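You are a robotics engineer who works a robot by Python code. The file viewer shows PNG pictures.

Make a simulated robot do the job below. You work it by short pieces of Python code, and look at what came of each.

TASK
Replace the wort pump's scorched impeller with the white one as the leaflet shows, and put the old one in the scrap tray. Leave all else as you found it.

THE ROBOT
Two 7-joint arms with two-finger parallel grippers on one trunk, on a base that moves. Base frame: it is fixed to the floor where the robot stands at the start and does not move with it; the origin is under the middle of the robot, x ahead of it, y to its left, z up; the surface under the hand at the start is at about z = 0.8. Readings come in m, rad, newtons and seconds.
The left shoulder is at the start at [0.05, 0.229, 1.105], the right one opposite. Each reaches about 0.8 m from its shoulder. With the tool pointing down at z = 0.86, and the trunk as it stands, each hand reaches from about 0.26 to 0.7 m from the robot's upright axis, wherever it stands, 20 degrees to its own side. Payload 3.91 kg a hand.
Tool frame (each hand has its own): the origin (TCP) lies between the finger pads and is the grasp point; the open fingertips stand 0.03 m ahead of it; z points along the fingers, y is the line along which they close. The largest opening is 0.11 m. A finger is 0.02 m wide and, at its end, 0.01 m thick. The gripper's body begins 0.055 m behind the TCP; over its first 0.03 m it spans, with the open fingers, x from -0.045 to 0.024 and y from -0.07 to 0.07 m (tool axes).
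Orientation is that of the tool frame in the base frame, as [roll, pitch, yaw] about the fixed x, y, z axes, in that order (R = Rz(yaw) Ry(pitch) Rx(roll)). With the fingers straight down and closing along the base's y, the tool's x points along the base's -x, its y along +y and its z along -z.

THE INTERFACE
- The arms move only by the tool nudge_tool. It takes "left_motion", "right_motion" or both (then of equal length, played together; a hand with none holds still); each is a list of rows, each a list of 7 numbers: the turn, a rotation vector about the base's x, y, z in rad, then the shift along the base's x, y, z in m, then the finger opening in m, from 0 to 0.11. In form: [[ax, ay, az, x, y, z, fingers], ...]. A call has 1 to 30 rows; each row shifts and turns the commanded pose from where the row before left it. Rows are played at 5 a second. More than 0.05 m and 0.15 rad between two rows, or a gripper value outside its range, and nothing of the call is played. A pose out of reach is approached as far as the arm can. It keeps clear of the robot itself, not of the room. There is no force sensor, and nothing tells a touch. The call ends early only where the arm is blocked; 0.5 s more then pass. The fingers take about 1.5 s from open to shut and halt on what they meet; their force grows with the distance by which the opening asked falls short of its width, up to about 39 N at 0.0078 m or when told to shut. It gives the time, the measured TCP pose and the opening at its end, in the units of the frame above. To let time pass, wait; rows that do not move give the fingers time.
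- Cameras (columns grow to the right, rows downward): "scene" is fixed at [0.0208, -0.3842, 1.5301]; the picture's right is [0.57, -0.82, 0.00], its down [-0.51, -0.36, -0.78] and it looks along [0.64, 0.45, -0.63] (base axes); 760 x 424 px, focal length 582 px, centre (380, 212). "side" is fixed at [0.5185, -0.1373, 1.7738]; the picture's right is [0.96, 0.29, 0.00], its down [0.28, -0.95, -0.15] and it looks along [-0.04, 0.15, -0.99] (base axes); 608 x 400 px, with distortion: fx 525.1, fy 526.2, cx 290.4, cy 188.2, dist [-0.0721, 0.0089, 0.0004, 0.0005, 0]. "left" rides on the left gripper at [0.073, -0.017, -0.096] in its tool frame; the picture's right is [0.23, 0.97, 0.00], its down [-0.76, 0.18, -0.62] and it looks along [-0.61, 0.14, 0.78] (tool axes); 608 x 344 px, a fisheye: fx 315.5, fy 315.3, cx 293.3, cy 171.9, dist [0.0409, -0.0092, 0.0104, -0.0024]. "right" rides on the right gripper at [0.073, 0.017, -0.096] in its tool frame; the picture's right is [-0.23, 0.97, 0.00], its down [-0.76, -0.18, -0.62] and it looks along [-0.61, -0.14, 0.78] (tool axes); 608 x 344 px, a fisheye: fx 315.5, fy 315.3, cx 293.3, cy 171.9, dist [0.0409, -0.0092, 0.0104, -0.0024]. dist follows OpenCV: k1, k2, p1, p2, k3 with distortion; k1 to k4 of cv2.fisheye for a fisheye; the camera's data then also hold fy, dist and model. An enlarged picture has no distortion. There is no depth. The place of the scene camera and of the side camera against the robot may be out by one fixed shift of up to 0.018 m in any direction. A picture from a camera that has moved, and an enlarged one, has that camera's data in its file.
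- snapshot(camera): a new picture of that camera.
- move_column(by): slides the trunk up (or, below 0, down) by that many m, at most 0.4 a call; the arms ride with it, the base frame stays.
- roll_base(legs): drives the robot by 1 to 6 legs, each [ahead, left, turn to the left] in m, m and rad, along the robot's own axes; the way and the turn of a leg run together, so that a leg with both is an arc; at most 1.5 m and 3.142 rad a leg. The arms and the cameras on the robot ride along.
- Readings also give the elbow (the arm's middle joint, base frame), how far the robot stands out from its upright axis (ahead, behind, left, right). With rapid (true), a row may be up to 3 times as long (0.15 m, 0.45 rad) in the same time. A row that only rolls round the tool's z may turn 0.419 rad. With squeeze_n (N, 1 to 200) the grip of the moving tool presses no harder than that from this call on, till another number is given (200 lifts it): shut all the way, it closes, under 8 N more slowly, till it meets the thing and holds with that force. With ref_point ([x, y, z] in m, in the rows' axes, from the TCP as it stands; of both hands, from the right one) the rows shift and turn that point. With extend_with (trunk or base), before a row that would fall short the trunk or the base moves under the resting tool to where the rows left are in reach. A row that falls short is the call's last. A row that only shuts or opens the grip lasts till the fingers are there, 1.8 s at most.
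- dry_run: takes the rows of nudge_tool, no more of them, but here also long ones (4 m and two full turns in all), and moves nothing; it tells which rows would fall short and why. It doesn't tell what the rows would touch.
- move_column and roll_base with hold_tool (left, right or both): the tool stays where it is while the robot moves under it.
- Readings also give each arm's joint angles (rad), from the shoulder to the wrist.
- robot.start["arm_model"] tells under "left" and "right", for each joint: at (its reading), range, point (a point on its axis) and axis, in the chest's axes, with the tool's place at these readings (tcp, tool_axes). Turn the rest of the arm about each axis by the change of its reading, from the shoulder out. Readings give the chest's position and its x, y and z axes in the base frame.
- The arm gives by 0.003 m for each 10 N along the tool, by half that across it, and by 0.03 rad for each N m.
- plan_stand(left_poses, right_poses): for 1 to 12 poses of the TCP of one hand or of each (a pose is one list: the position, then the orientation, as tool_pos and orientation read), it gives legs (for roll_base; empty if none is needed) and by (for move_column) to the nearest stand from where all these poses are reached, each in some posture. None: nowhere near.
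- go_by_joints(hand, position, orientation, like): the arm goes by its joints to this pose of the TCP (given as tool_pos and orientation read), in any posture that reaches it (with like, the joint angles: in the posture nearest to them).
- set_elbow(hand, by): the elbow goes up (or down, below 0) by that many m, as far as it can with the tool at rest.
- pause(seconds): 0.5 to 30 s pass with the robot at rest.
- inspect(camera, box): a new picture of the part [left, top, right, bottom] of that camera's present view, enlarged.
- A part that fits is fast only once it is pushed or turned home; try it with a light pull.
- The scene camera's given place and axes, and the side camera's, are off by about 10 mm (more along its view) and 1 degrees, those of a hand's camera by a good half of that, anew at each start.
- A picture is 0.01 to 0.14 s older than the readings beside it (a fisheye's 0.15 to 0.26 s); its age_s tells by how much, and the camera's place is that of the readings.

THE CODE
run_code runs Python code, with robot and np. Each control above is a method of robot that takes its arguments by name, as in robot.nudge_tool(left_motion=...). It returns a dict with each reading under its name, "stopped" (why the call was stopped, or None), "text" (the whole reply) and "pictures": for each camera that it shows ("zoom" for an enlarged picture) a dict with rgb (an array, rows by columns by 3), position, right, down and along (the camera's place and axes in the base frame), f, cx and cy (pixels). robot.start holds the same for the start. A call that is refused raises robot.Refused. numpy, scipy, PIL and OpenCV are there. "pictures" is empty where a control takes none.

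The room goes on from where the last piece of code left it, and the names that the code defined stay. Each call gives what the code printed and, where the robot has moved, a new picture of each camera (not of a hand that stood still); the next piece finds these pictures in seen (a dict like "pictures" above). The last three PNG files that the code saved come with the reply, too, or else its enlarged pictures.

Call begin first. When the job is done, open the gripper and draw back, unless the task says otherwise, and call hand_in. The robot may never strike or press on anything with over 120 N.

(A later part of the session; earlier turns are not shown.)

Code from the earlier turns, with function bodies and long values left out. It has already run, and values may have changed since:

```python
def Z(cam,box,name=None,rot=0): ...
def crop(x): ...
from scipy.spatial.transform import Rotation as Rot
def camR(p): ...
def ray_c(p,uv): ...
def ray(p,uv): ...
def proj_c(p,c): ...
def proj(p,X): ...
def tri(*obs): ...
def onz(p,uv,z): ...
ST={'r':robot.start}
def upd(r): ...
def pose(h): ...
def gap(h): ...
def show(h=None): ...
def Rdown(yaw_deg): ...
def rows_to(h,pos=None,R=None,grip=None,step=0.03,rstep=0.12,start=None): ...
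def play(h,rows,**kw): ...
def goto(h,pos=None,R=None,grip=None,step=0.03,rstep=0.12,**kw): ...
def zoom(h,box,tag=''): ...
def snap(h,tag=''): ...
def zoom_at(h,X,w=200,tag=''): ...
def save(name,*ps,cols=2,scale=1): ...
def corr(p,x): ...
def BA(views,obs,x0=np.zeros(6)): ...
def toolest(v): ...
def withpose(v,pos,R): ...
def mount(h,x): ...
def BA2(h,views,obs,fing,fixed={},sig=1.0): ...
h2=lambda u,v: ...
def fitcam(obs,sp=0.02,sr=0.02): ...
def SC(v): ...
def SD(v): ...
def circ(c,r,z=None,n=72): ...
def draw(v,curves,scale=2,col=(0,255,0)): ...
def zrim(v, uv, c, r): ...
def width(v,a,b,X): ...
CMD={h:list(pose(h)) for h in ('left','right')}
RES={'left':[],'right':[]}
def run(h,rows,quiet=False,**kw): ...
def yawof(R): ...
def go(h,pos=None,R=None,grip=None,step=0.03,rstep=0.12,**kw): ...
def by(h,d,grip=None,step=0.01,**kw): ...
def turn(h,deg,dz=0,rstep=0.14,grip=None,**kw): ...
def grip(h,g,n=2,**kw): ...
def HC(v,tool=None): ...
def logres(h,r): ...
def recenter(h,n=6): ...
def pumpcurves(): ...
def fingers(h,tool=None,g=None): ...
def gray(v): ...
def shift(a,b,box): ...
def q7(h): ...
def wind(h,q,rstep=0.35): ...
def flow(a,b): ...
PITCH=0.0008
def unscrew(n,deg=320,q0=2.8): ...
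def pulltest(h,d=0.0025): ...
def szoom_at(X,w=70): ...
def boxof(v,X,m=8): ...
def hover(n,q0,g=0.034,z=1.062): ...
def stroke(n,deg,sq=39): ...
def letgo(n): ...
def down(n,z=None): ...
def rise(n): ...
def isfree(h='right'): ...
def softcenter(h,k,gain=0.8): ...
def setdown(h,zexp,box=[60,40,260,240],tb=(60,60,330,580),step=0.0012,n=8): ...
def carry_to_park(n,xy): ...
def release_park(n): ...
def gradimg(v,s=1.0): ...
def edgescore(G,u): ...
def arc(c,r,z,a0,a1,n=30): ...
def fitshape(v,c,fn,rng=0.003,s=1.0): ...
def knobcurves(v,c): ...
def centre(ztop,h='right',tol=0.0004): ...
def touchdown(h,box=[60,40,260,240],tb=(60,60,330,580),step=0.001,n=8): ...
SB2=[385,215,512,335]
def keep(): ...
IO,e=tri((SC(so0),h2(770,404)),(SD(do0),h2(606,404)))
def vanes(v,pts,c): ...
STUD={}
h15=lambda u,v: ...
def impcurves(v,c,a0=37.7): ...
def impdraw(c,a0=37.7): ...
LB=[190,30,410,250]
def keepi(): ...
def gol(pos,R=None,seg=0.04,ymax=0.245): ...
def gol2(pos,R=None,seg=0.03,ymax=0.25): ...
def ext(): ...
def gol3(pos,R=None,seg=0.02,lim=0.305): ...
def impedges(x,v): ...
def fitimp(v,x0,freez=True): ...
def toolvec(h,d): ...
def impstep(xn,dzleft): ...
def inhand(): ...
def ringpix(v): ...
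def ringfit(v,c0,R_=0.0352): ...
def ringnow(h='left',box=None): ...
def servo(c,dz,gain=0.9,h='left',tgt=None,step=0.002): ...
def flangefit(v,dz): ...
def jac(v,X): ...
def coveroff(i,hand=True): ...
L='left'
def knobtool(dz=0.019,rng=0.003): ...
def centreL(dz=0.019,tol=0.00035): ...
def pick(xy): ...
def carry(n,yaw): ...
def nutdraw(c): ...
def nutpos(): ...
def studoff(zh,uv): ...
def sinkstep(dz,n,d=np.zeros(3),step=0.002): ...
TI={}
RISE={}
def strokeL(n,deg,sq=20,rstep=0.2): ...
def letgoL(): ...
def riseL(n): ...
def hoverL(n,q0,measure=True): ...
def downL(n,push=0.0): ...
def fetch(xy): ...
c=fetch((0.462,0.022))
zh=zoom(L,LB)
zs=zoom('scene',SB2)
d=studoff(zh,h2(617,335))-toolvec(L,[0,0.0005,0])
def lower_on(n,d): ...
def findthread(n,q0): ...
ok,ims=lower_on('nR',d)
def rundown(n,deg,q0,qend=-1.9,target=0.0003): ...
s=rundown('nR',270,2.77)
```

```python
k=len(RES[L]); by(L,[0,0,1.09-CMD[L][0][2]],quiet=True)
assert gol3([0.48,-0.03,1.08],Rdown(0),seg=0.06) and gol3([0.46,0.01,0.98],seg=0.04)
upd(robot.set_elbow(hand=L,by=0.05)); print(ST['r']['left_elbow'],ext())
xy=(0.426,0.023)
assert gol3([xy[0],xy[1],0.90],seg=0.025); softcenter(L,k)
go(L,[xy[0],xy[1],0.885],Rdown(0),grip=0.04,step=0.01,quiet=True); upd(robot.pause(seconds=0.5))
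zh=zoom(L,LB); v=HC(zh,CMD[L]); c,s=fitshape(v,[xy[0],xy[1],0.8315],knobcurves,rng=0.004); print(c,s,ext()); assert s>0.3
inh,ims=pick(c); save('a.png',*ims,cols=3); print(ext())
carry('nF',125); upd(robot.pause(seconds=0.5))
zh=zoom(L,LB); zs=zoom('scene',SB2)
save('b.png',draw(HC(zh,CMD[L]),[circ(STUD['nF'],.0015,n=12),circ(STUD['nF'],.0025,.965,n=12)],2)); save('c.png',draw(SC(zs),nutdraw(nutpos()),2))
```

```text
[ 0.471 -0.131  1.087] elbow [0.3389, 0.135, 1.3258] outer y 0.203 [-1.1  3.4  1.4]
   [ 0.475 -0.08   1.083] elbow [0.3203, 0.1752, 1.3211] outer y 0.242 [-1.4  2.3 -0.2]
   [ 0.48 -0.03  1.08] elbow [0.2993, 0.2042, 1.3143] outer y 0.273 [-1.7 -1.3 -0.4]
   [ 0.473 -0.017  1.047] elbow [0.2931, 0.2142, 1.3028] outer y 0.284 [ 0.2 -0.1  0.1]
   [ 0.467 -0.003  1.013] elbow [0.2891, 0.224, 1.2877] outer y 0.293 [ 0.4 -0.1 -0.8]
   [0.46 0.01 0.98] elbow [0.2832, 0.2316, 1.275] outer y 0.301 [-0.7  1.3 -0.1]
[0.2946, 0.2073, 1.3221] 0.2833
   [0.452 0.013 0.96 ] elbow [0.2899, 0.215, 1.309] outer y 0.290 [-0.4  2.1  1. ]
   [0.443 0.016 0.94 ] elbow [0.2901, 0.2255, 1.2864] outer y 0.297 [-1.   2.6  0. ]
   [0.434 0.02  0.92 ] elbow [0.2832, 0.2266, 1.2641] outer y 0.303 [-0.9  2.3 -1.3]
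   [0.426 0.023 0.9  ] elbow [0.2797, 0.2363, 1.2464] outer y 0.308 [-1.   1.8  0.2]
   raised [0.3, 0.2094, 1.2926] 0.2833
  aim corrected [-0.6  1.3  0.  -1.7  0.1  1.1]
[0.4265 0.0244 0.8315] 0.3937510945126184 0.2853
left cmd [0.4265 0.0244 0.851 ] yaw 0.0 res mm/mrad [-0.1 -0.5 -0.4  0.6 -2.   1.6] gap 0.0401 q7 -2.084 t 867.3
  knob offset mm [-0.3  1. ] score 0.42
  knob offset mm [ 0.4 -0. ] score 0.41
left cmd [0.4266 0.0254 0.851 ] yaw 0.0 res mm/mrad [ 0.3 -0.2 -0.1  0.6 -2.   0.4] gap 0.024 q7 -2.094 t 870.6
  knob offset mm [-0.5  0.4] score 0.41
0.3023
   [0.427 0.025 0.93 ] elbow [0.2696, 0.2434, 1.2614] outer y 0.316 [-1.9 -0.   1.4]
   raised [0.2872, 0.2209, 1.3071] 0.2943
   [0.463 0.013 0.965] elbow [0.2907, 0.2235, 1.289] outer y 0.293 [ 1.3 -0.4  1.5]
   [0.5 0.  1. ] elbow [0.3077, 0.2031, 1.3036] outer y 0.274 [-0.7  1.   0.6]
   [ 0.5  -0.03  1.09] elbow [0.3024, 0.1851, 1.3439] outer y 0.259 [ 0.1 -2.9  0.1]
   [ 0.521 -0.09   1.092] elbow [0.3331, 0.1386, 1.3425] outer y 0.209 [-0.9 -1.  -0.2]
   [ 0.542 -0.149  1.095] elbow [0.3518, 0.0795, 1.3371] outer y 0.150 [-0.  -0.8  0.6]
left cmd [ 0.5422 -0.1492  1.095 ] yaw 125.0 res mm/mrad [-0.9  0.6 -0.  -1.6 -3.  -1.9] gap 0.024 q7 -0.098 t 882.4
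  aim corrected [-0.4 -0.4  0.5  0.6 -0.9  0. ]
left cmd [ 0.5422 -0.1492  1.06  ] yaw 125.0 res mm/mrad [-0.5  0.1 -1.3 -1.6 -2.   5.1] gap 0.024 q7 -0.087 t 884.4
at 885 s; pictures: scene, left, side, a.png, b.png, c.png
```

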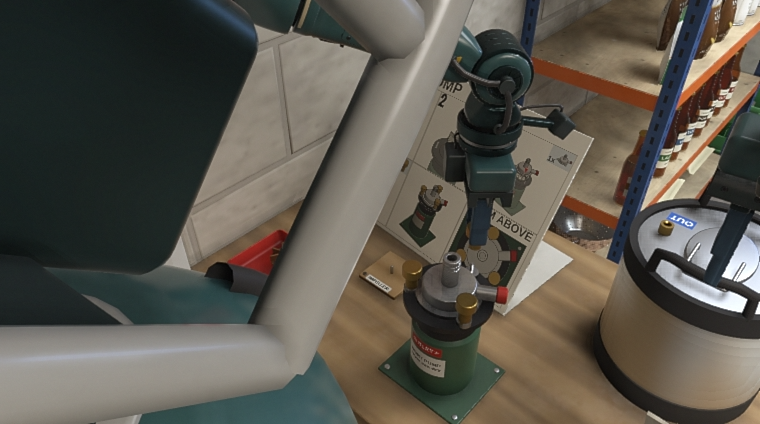

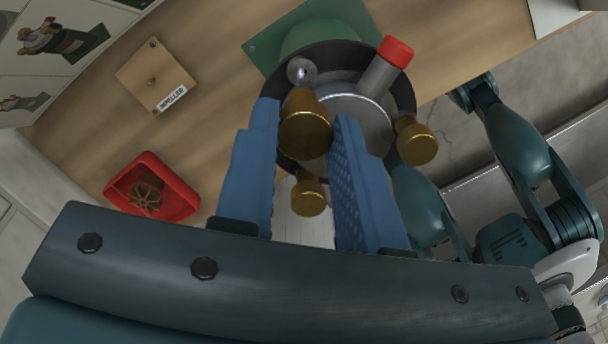

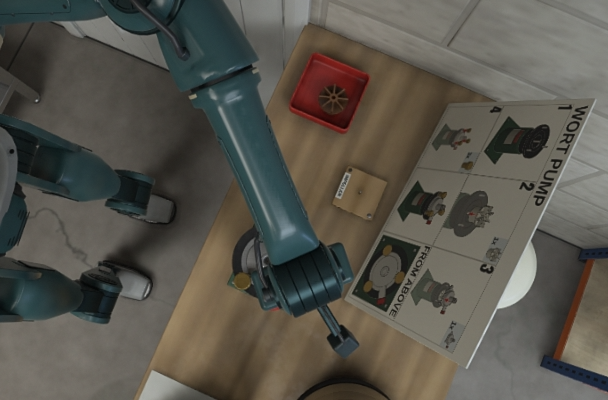

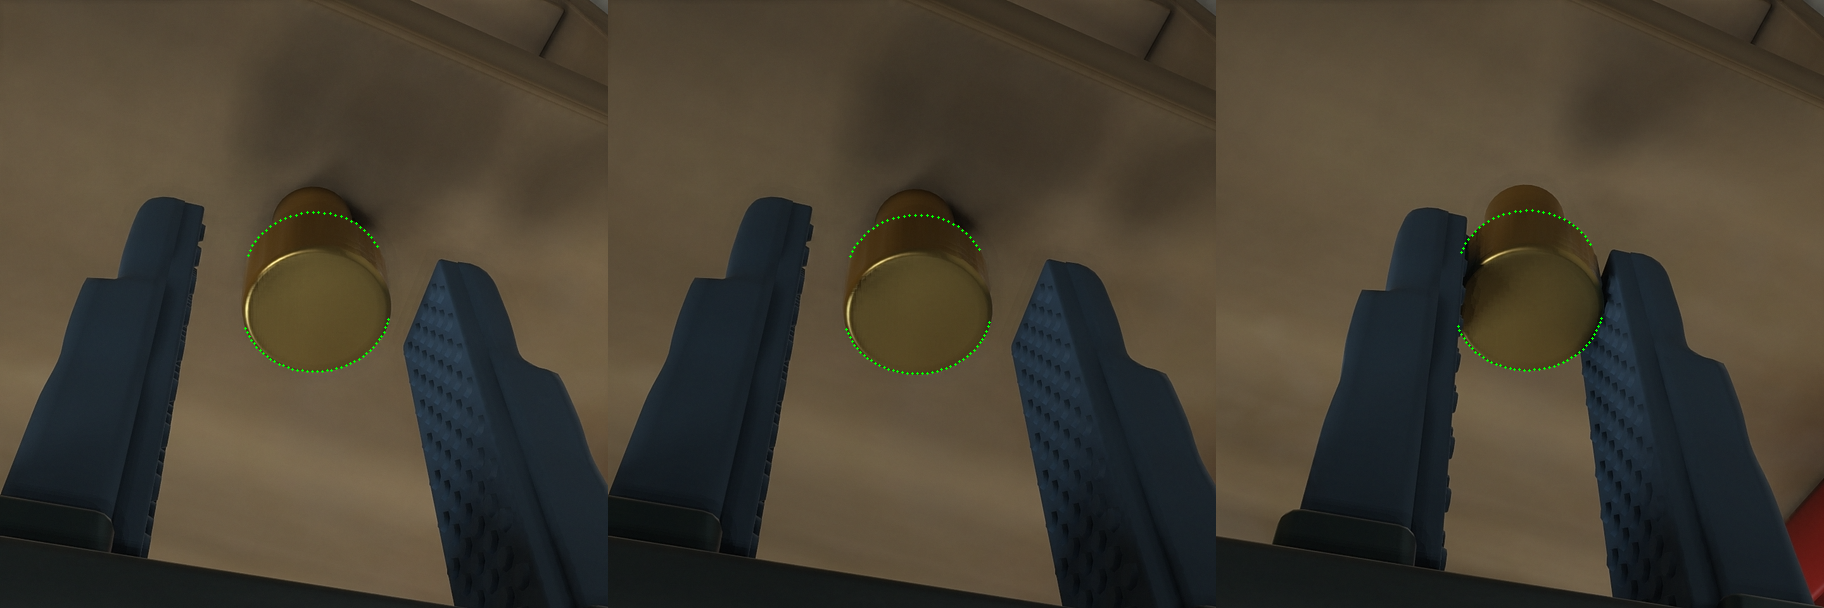

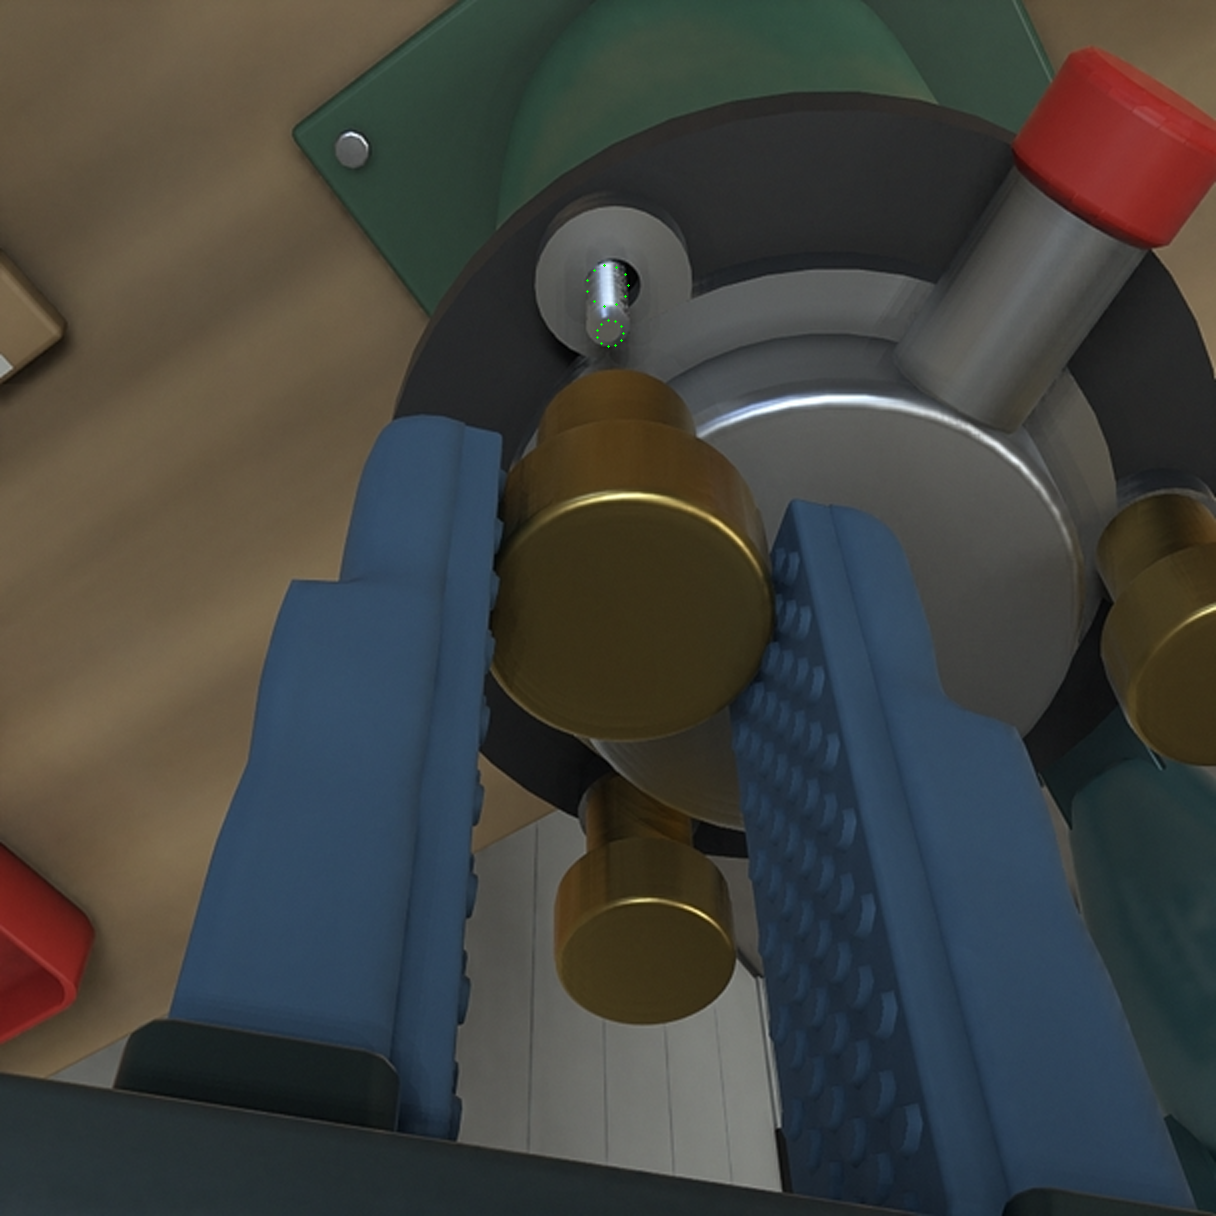

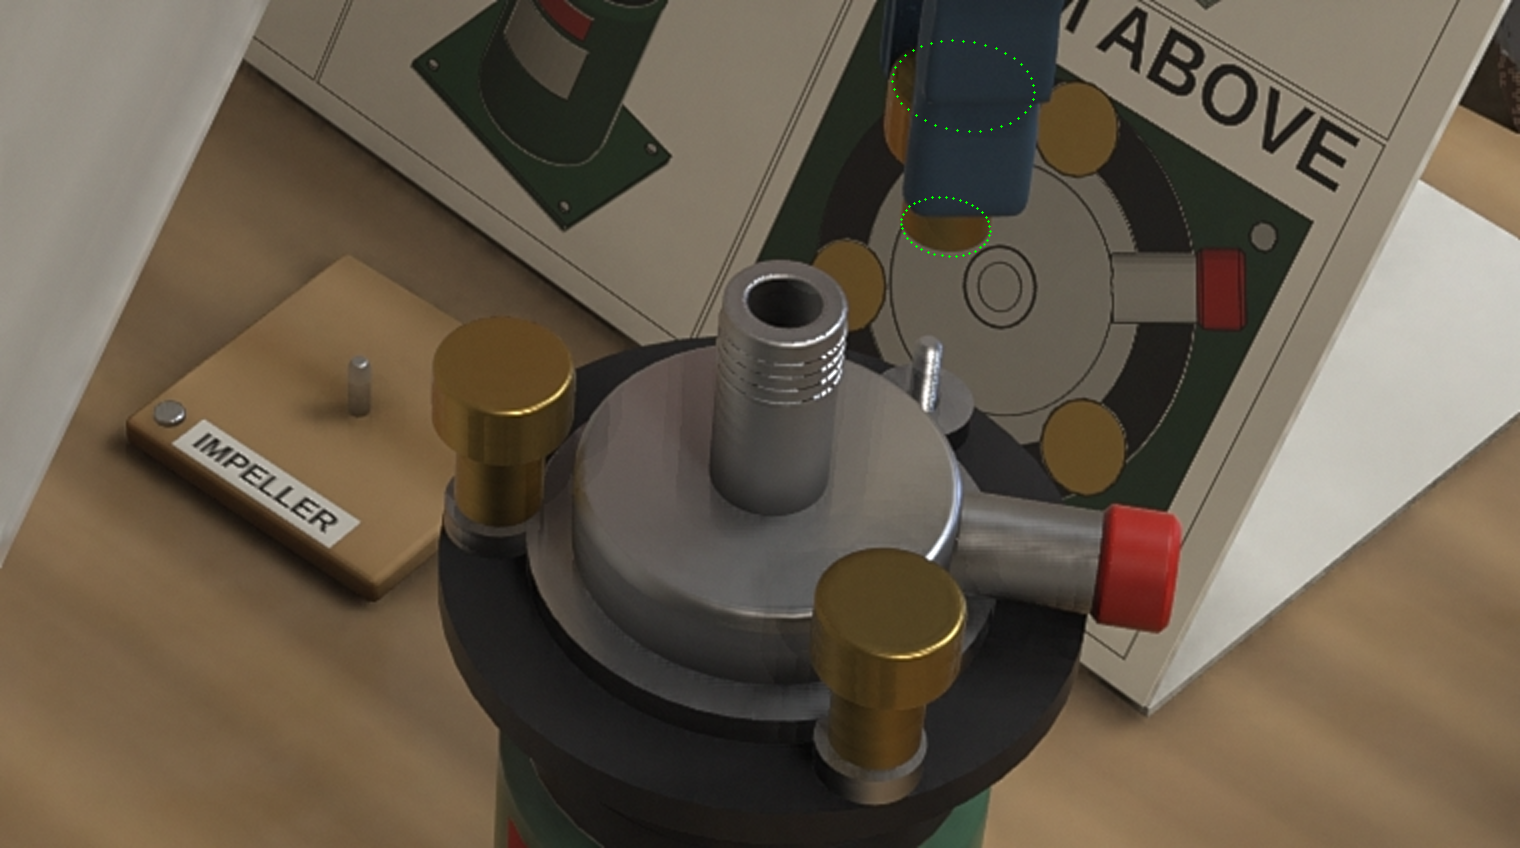

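```python
d=studoff(zh,h2(608,332))-toolvec(L,[0,0.0005,0]); print(d*1000)
ok,ims=lower_on('nF',d); print(ok)
if ok: ims.append(findthread('nF',1.66))
save('a.png',*ims); save('b.png',zoom(L,LB)); print(q7(L),yawof(CMD[L][1]))
```

```text
stud offset mm [-0.23  0.49 -0.  ]
[ 0.1802  0.7769 -0.    ]
  z cmd 1.0360 read 1.0341  sank 12.6 of 12.0 mm, side 2.5 px, match 0.67
  z cmd 1.0320 read 1.0313  sank 3.3 of 4.0 mm, side -2.0 px, match 0.78
  z cmd 1.0290 read 1.0282  sank 2.1 of 3.0 mm, side -1.5 px, match 0.79
  z cmd 1.0260 read 1.0257  sank 0.1 of 3.0 mm, side 0.1 px, match 0.87
False
-0.066 124.9999999999998
at 892 s; pictures: scene, left, side, a.png, b.png
```

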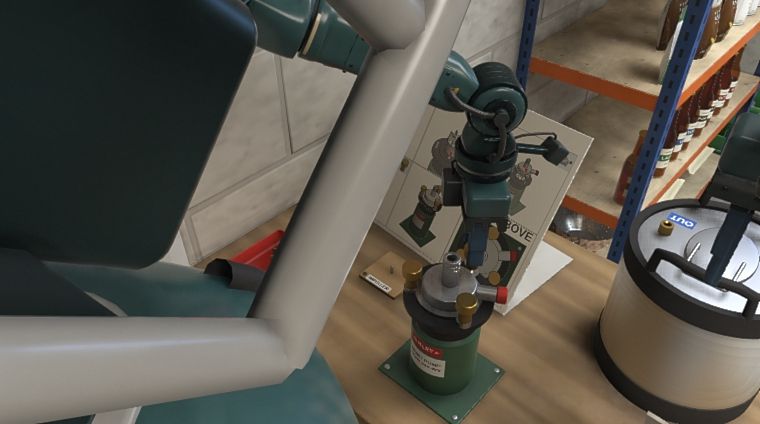

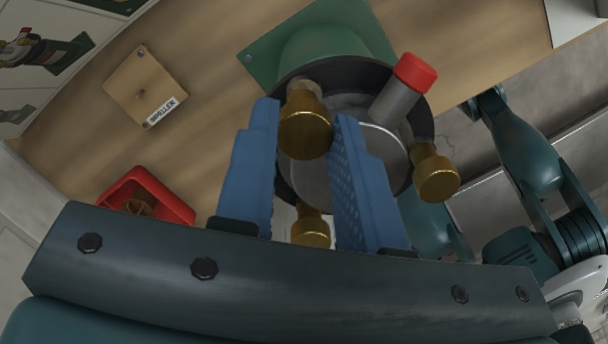

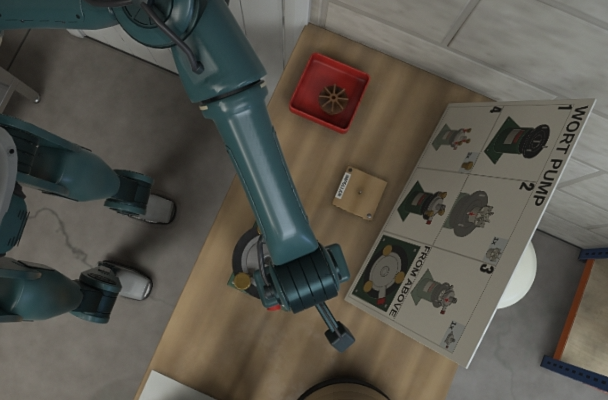

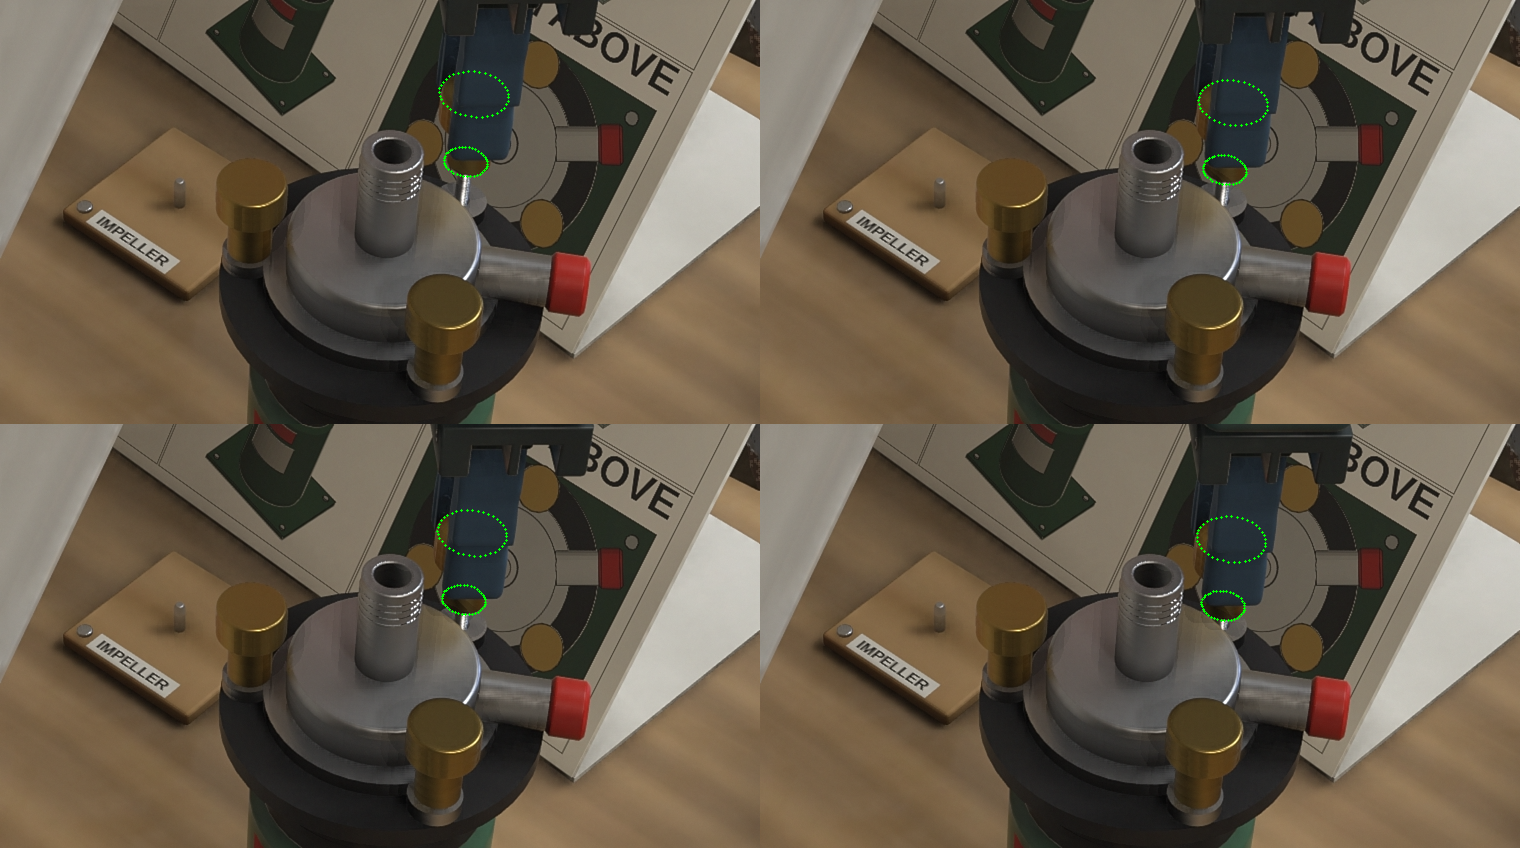

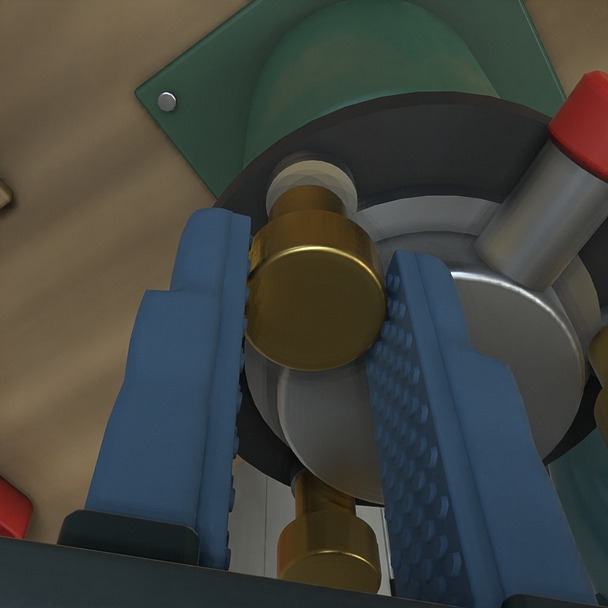

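```python
by(L,[0,0,-0.003],step=0.002); turn(L,np.degrees(1.66-q7(L)),rstep=0.2)
zp=pose(L)[0][2]
for dz in (0.002,0.0015,0.0015,0.0012):
    m,b=sinkstep(dz,'nF',step=0.001); zn=pose(L)[0][2]
    if abs(zn-zp)<0.0004 and CMD[L][0][2]<1.0196: break
    zp=zn
save('a.png',b,zoom(L,LB)); print(q7(L),yawof(CMD[L][1]))
```

```text
left cmd [ 0.5424 -0.1487  1.023 ] yaw 125.0 res mm/mrad [-1.3  0.2 -0.8 -3.6 -2.   2.1] gap 0.024 q7 -0.065 t 892.7
left cmd [ 0.5424 -0.1487  1.023 ] yaw -136.2 res mm/mrad [-0.2 -0.4  0.5 -2.6 -2.  -2.9] gap 0.024 q7 1.66 t 895.0
  z cmd 1.0210 read 1.0202  sank 2.2 of 2.0 mm, side 0.4 px, match 0.73
  z cmd 1.0195 read 1.0193  sank 1.3 of 1.5 mm, side 1.1 px, match 0.82
  z cmd 1.0180 read 1.0193  sank 0.0 of 1.5 mm, side 0.0 px, match 0.99
1.658 -136.16478033993369
at 899 s; pictures: scene, left, side, a.png
```

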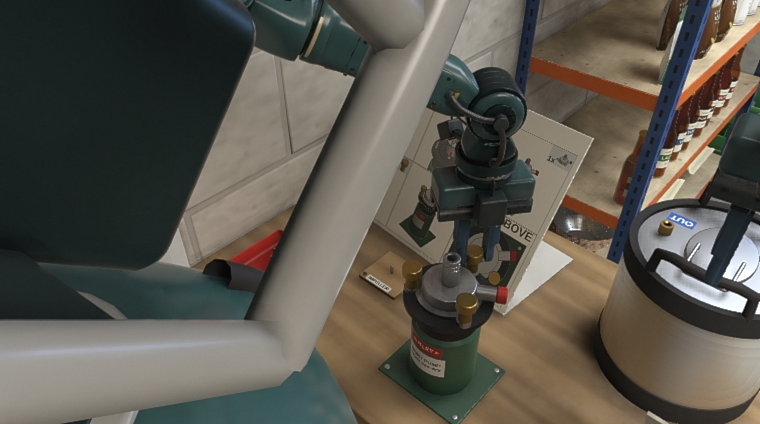

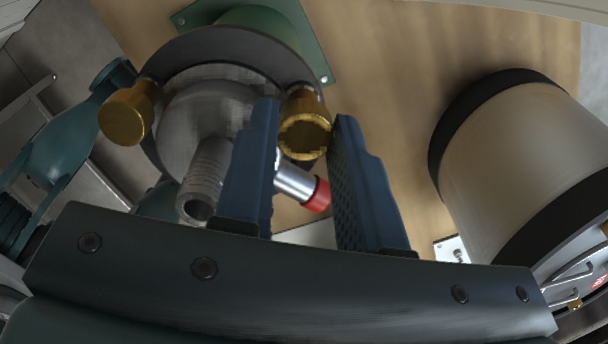

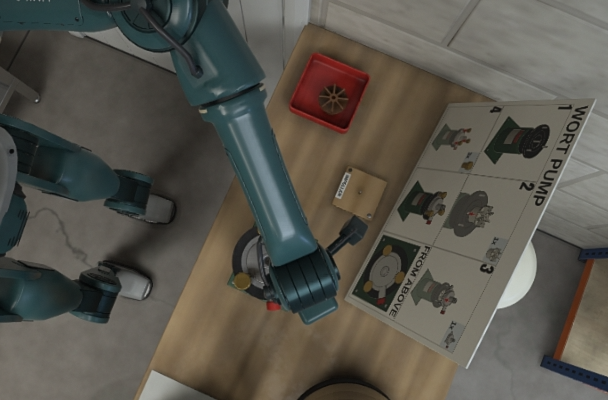

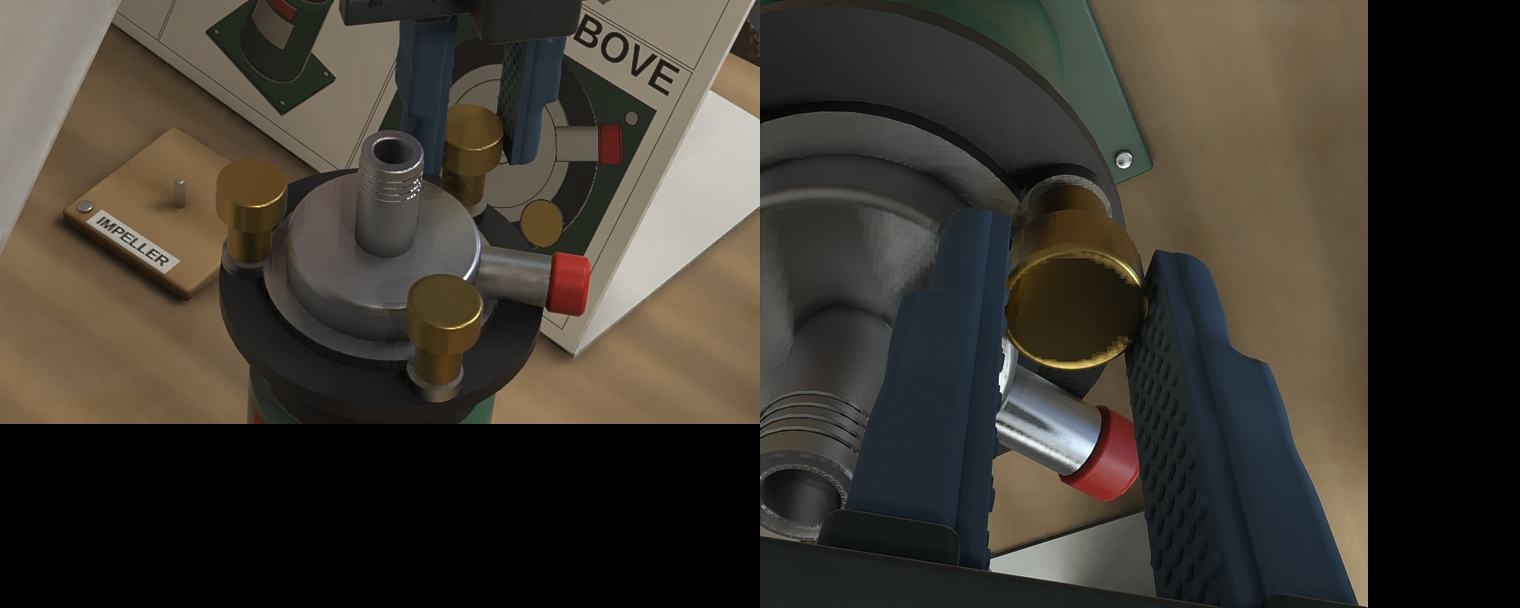

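```python
s=rundown('nF',250,1.66,qend=1.66); save('a.png',s,scale=2); print(q7(L),TI,RISE)
```

```text
left cmd [ 0.5424 -0.1487  1.0174] yaw -26.2 res mm/mrad [ 1.  -2.1  2.   1.6 -3.  -1.1] gap 0.024 q7 -2.623 t 903.8
   nF turned in 250 above first height mm 2.59 side px 1.26 match 0.81
  aim corrected [ 0.1  0.3  0.1 -1.5 -0.7 -0.9]
  knob offset mm [0.2 2.1] score 0.45
left cmd [ 0.5434 -0.1509  1.0185] yaw -30.0 res mm/mrad [-0.5  0.9 -0.6 -3.6  6.  -4.4] gap 0.0242 q7 -2.69 t 921.3
   nF turned in 500 above first height mm 2.01 side px 0.52 match 0.83
  aim corrected [-0.1 -0.4  0.7 -0.8  0.5 -2.2]
  knob offset mm [-1.   1.5] score 0.45
left cmd [ 0.544  -0.1497  1.018 ] yaw -30.3 res mm/mrad [-0.7 -0.5 -0.1 -1.6 -2.   8.9] gap 0.0238 q7 -2.704 t 938.3
   nF turned in 750 above first height mm 1.50 side px 0.62 match 0.87
  aim corrected [ 0.1 -0.3  0.2 -0.4 -0.5 -0.9]
  knob offset mm [-0.   1.3] score 0.45
left cmd [ 0.5431 -0.1502  1.0174] yaw -30.3 res mm/mrad [-0.8  2.1 -0.   3.6  4.   4.6] gap 0.0238 q7 -2.7 t 955.3
   nF turned in 1000 above first height mm 0.81 side px -0.05 match 0.89
  aim corrected [ 0.3  0.9  0.9  0.4  1.1 -0.9]
  knob offset mm [-1.8  0.5] score 0.47
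left cmd [ 0.5439 -0.1484  1.0168] yaw -9.6 res mm/mrad [ 0.8 -0.5  0.3  0.6  1.  11.2] gap 0.024 q7 -2.347 t 972.0
   nF turned in 1229.9077697938237 above first height mm 0.35 side px 0.07 match 0.92
  aim corrected [-0.2 -0.4  0.4 -0.4  0.3 -0.8]
1.587 {'nL': 1260, 'nR': np.float64(1296.602238812877), 'nF': np.float64(1229.9077697938237)} {'nL': np.float64(0.0003404095151215667), 'nR': np.float64(0.000215151128420118), 'nF': np.float64(0.00034588414198466705)}
at 980 s; pictures: scene, left, side, a.png
```

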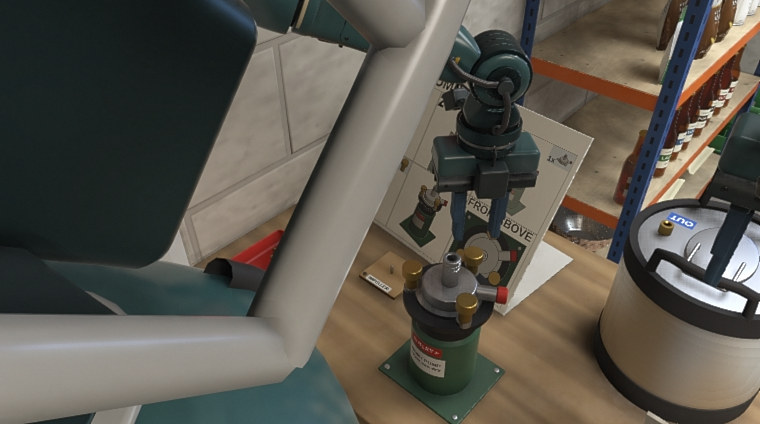

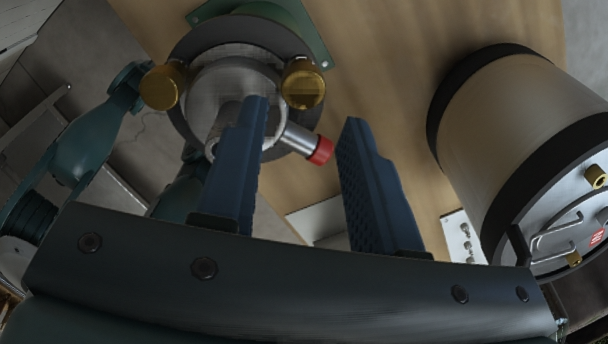

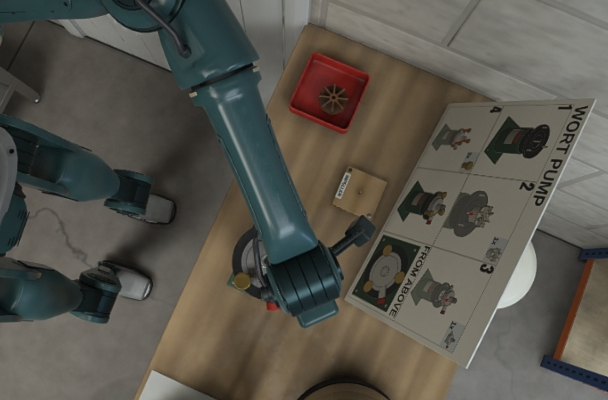

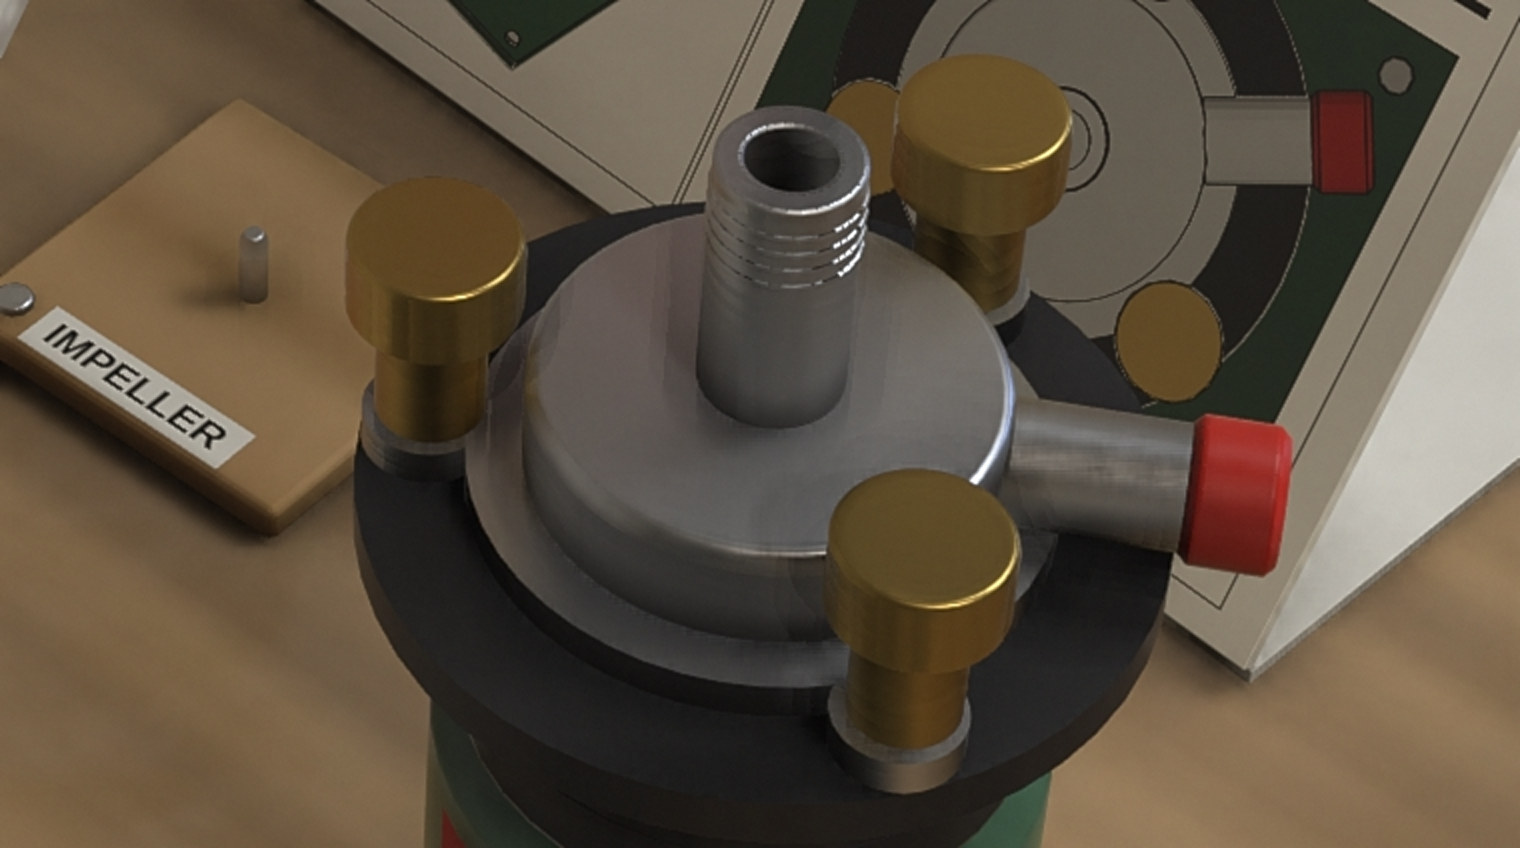

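```python
def tighten(n,first,steps,stepdeg=10,sq=39,lim=0.018):
    downL(n); grip(L,0.0,squeeze_n=sq,quiet=True)
    turn(L,-first,dz=-first/360*PITCH,rstep=0.15,quiet=True); TI[n]+=first; upd(robot.pause(seconds=0.5))
    q_0=q7(L); y0=0; ims=[]; hi=0
    for i in range(steps):
        turn(L,-stepdeg,rstep=0.06,quiet=True); TI[n]+=stepdeg; y0+=stepdeg; upd(robot.pause(seconds=0.5))
        e=Rot.from_matrix(CMD[L][1].T@pose(L)[1]).as_rotvec()[2]
        print('  %s %.0f deg  yaw %.0f  lag %.1f mrad  q7 lag %.1f  gap %.4f z %.4f'%(n,TI[n],yawof(CMD[L][1]),-e*1000,(q7(L)-q_0+np.radians(y0))*1000,gap(L),pose(L)[0][2]))
        ims.append(zoom(L,[255,85,355,185]))
        if -e>lim: break
    return ims
ims=tighten('nF',100,14); save('a.png',*ims[-6:],cols=3,scale=0.7)
```

```text
knob offset mm [-1.2  1. ] score 0.46
  nF 1340 deg  yaw 110  lag 1.2 mrad  q7 lag 1.5  gap 0.0236 z 1.0174
  nF 1350 deg  yaw 100  lag -0.2 mrad  q7 lag 5.1  gap 0.0236 z 1.0174
  nF 1360 deg  yaw 90  lag 0.3 mrad  q7 lag 8.6  gap 0.0236 z 1.0174
  nF 1370 deg  yaw 80  lag 1.8 mrad  q7 lag 12.1  gap 0.0236 z 1.0173
  nF 1380 deg  yaw 70  lag -5.6 mrad  q7 lag 10.7  gap 0.0236 z 1.0173
  nF 1390 deg  yaw 60  lag -3.1 mrad  q7 lag 14.2  gap 0.0236 z 1.0173
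  nF 1400 deg  yaw 50  lag -0.6 mrad  q7 lag 17.7  gap 0.0236 z 1.0173
  nF 1410 deg  yaw 40  lag 1.0 mrad  q7 lag 21.3  gap 0.0236 z 1.0173
  nF 1420 deg  yaw 30  lag -2.5 mrad  q7 lag 17.8  gap 0.0236 z 1.0173
  nF 1430 deg  yaw 20  lag 2.0 mrad  q7 lag 19.3  gap 0.0236 z 1.0172
  nF 1440 deg  yaw 10  lag -2.4 mrad  q7 lag 18.9  gap 0.0236 z 1.0172
  nF 1450 deg  yaw 0  lag 2.1 mrad  q7 lag 22.4  gap 0.0236 z 1.0172
  nF 1460 deg  yaw -10  lag 0.5 mrad  q7 lag 24.9  gap 0.0236 z 1.0172
  nF 1470 deg  yaw -20  lag 5.0 mrad  q7 lag 27.5  gap 0.0236 z 1.0182
at 1007 s; pictures: scene, left, side, a.png
```

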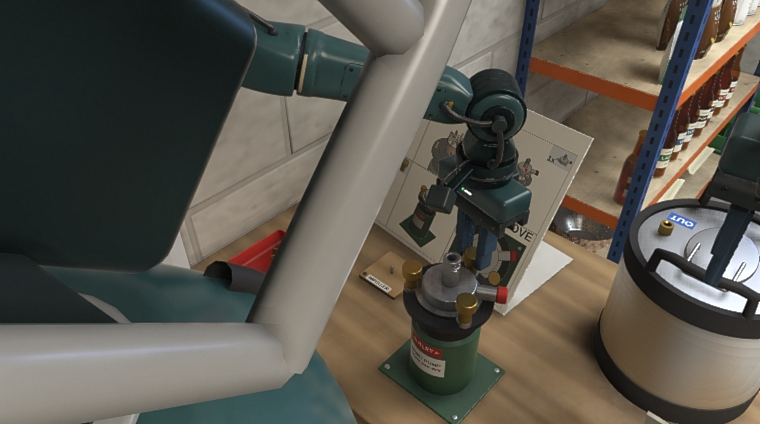

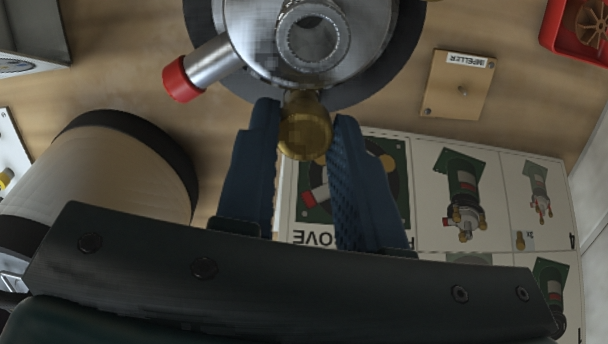

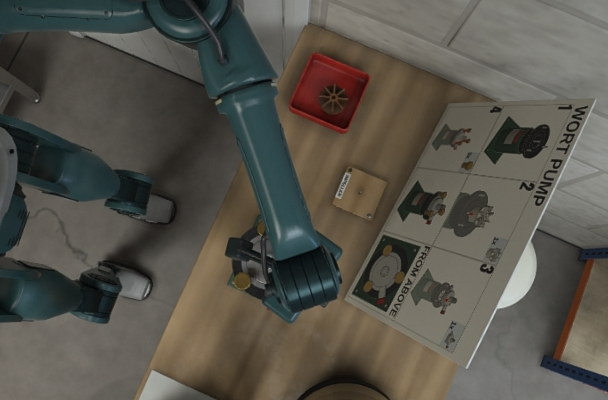

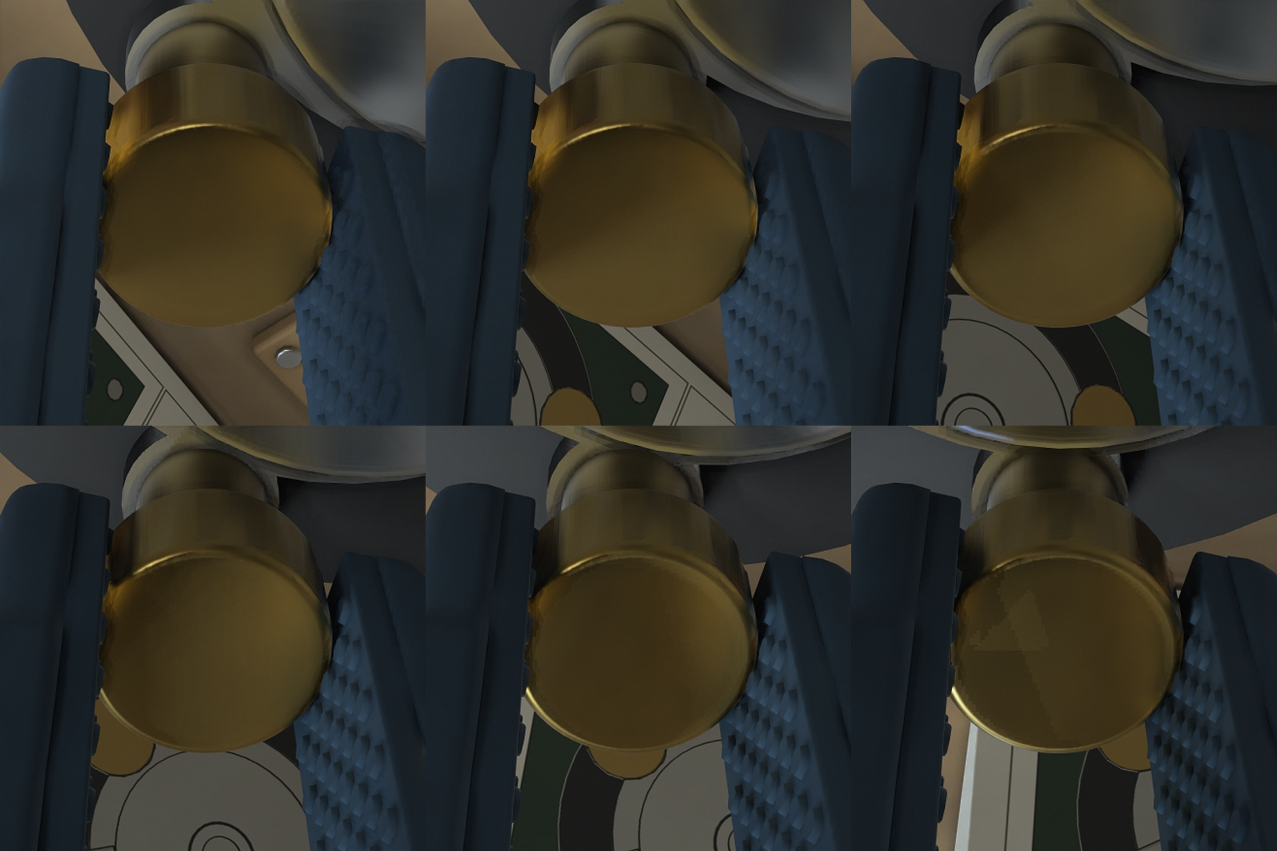

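```python
letgoL(); s=hoverL('nF',1.66)
def tighten(n,first,steps,stepdeg=10,sq=39,lim=0.018,regrip=True):
    if regrip: downL(n); grip(L,0.0,squeeze_n=sq,quiet=True)
    if first: turn(L,-first,dz=-first/360*PITCH,rstep=0.15,quiet=True); TI[n]+=first
    upd(robot.pause(seconds=0.5)); ims=[]
    for i in range(steps):
        turn(L,-stepdeg,rstep=0.06,quiet=True); TI[n]+=stepdeg; upd(robot.pause(seconds=0.5))
        z=zoom(L,[255,85,355,185]); ims.append(z)
        e=Rot.from_matrix(CMD[L][1].T@toolest(z)[1]).as_rotvec()
        print('  %s %.0f deg  yaw %.0f  lag %.1f mrad tilt %s gap %.4f pos %s'%(n,TI[n],yawof(CMD[L][1]),-e[2]*1000,(e[:2]*1000).round(0),gap(L),((pose(L)[0]-CMD[L][0])*1000).round(1)))
        if -e[2]>lim: break
    return ims
ims=tighten('nF',0,9); save('a.png',*ims[-6:],cols=3,scale=0.7)
```

```text
nF turned in 1469.9077697938237 above first height mm -0.02 side px 0.01 match 0.97
  aim corrected [ 0.3 -0.   0.7  0.1 -0.4 -1.7]
  knob offset mm [1.3 1. ] score 0.46
  nF 1480 deg  yaw -150  lag 1.6 mrad tilt [1. 2.] gap 0.0235 pos [ 1.3  1.5 -0.5]
  nF 1490 deg  yaw -160  lag 0.2 mrad tilt [1. 1.] gap 0.0235 pos [0.3 0.7 0.3]
  nF 1500 deg  yaw -170  lag 3.6 mrad tilt [0. 2.] gap 0.0235 pos [0.3 0.9 0.3]
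  nF 1510 deg  yaw 180  lag 3.8 mrad tilt [0. 1.] gap 0.0235 pos [0.3 1.1 0.3]
  nF 1520 deg  yaw 170  lag 4.7 mrad tilt [0. 2.] gap 0.0235 pos [-1.5  1.7 -0.3]
  nF 1530 deg  yaw 160  lag -0.1 mrad tilt [1. 1.] gap 0.0235 pos [-1.4  2.  -0.3]
  nF 1540 deg  yaw 150  lag 6.8 mrad tilt [-0. -0.] gap 0.0235 pos [-1.3  2.1 -0.3]
  nF 1550 deg  yaw 140  lag 3.9 mrad tilt [ 1. -2.] gap 0.0235 pos [-0.2  3.5 -0.7]
  nF 1560 deg  yaw 130  lag 7.8 mrad tilt [ 2. -3.] gap 0.0236 pos [-0.1  3.6 -0.7]
at 1031 s; pictures: scene, left, side, a.png
```

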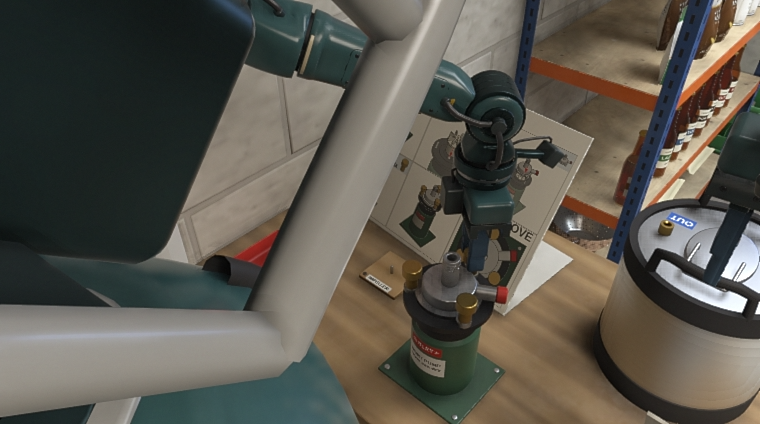

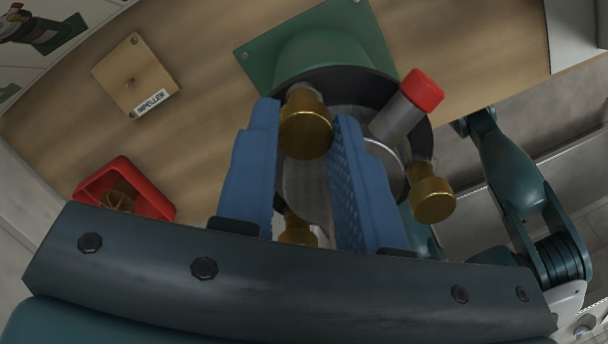

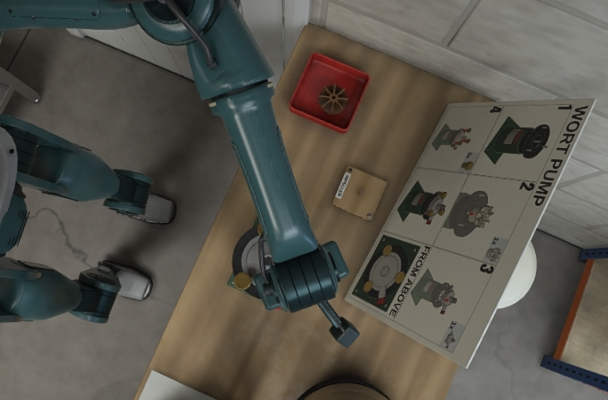

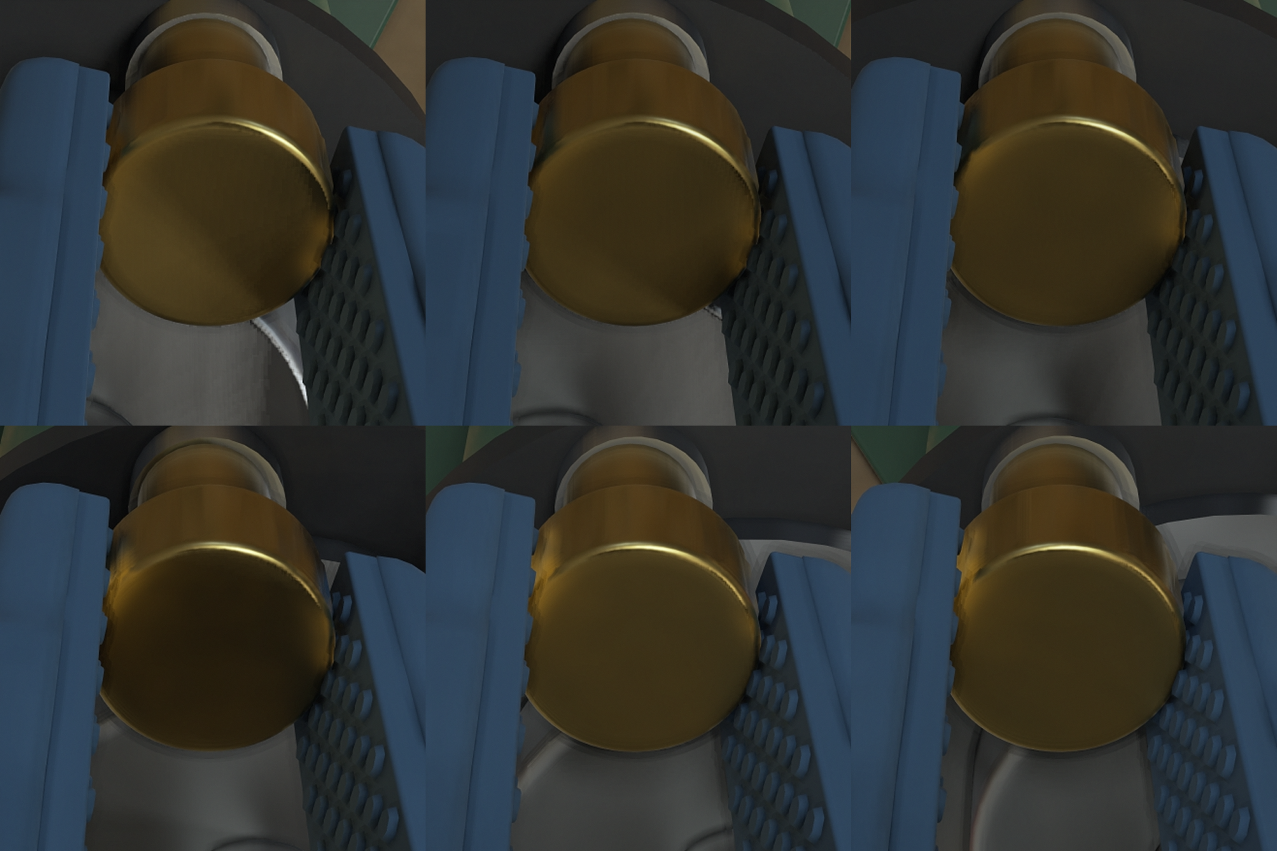

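```python
import inspect as _i
print(TI, RISE)
print(pose(L), gap(L), q7(L), CMD[L])
```

```text
{'nL': 1260, 'nR': np.float64(1296.602238812877), 'nF': np.float64(1559.9077697938237)} {'nL': np.float64(0.0003404095151215667), 'nR': np.float64(0.000215151128420118), 'nF': np.float64(-1.537262853265187e-05)}
(array([ 0.5418, -0.1472,  1.0158]), array([[ 0.6479, -0.7617, -0.0021],
       [-0.7617, -0.6479,  0.0034],
       [-0.004 , -0.0006, -1.    ]])) 0.0236 0.082 [array([ 0.5419, -0.1508,  1.0165]), array([[ 0.6416, -0.767 ,  0.    ],
       [-0.767 , -0.6416, -0.    ],
       [ 0.    , -0.    , -1.    ]])]
at 1031 s; pictures: none, as the robot has not moved
```

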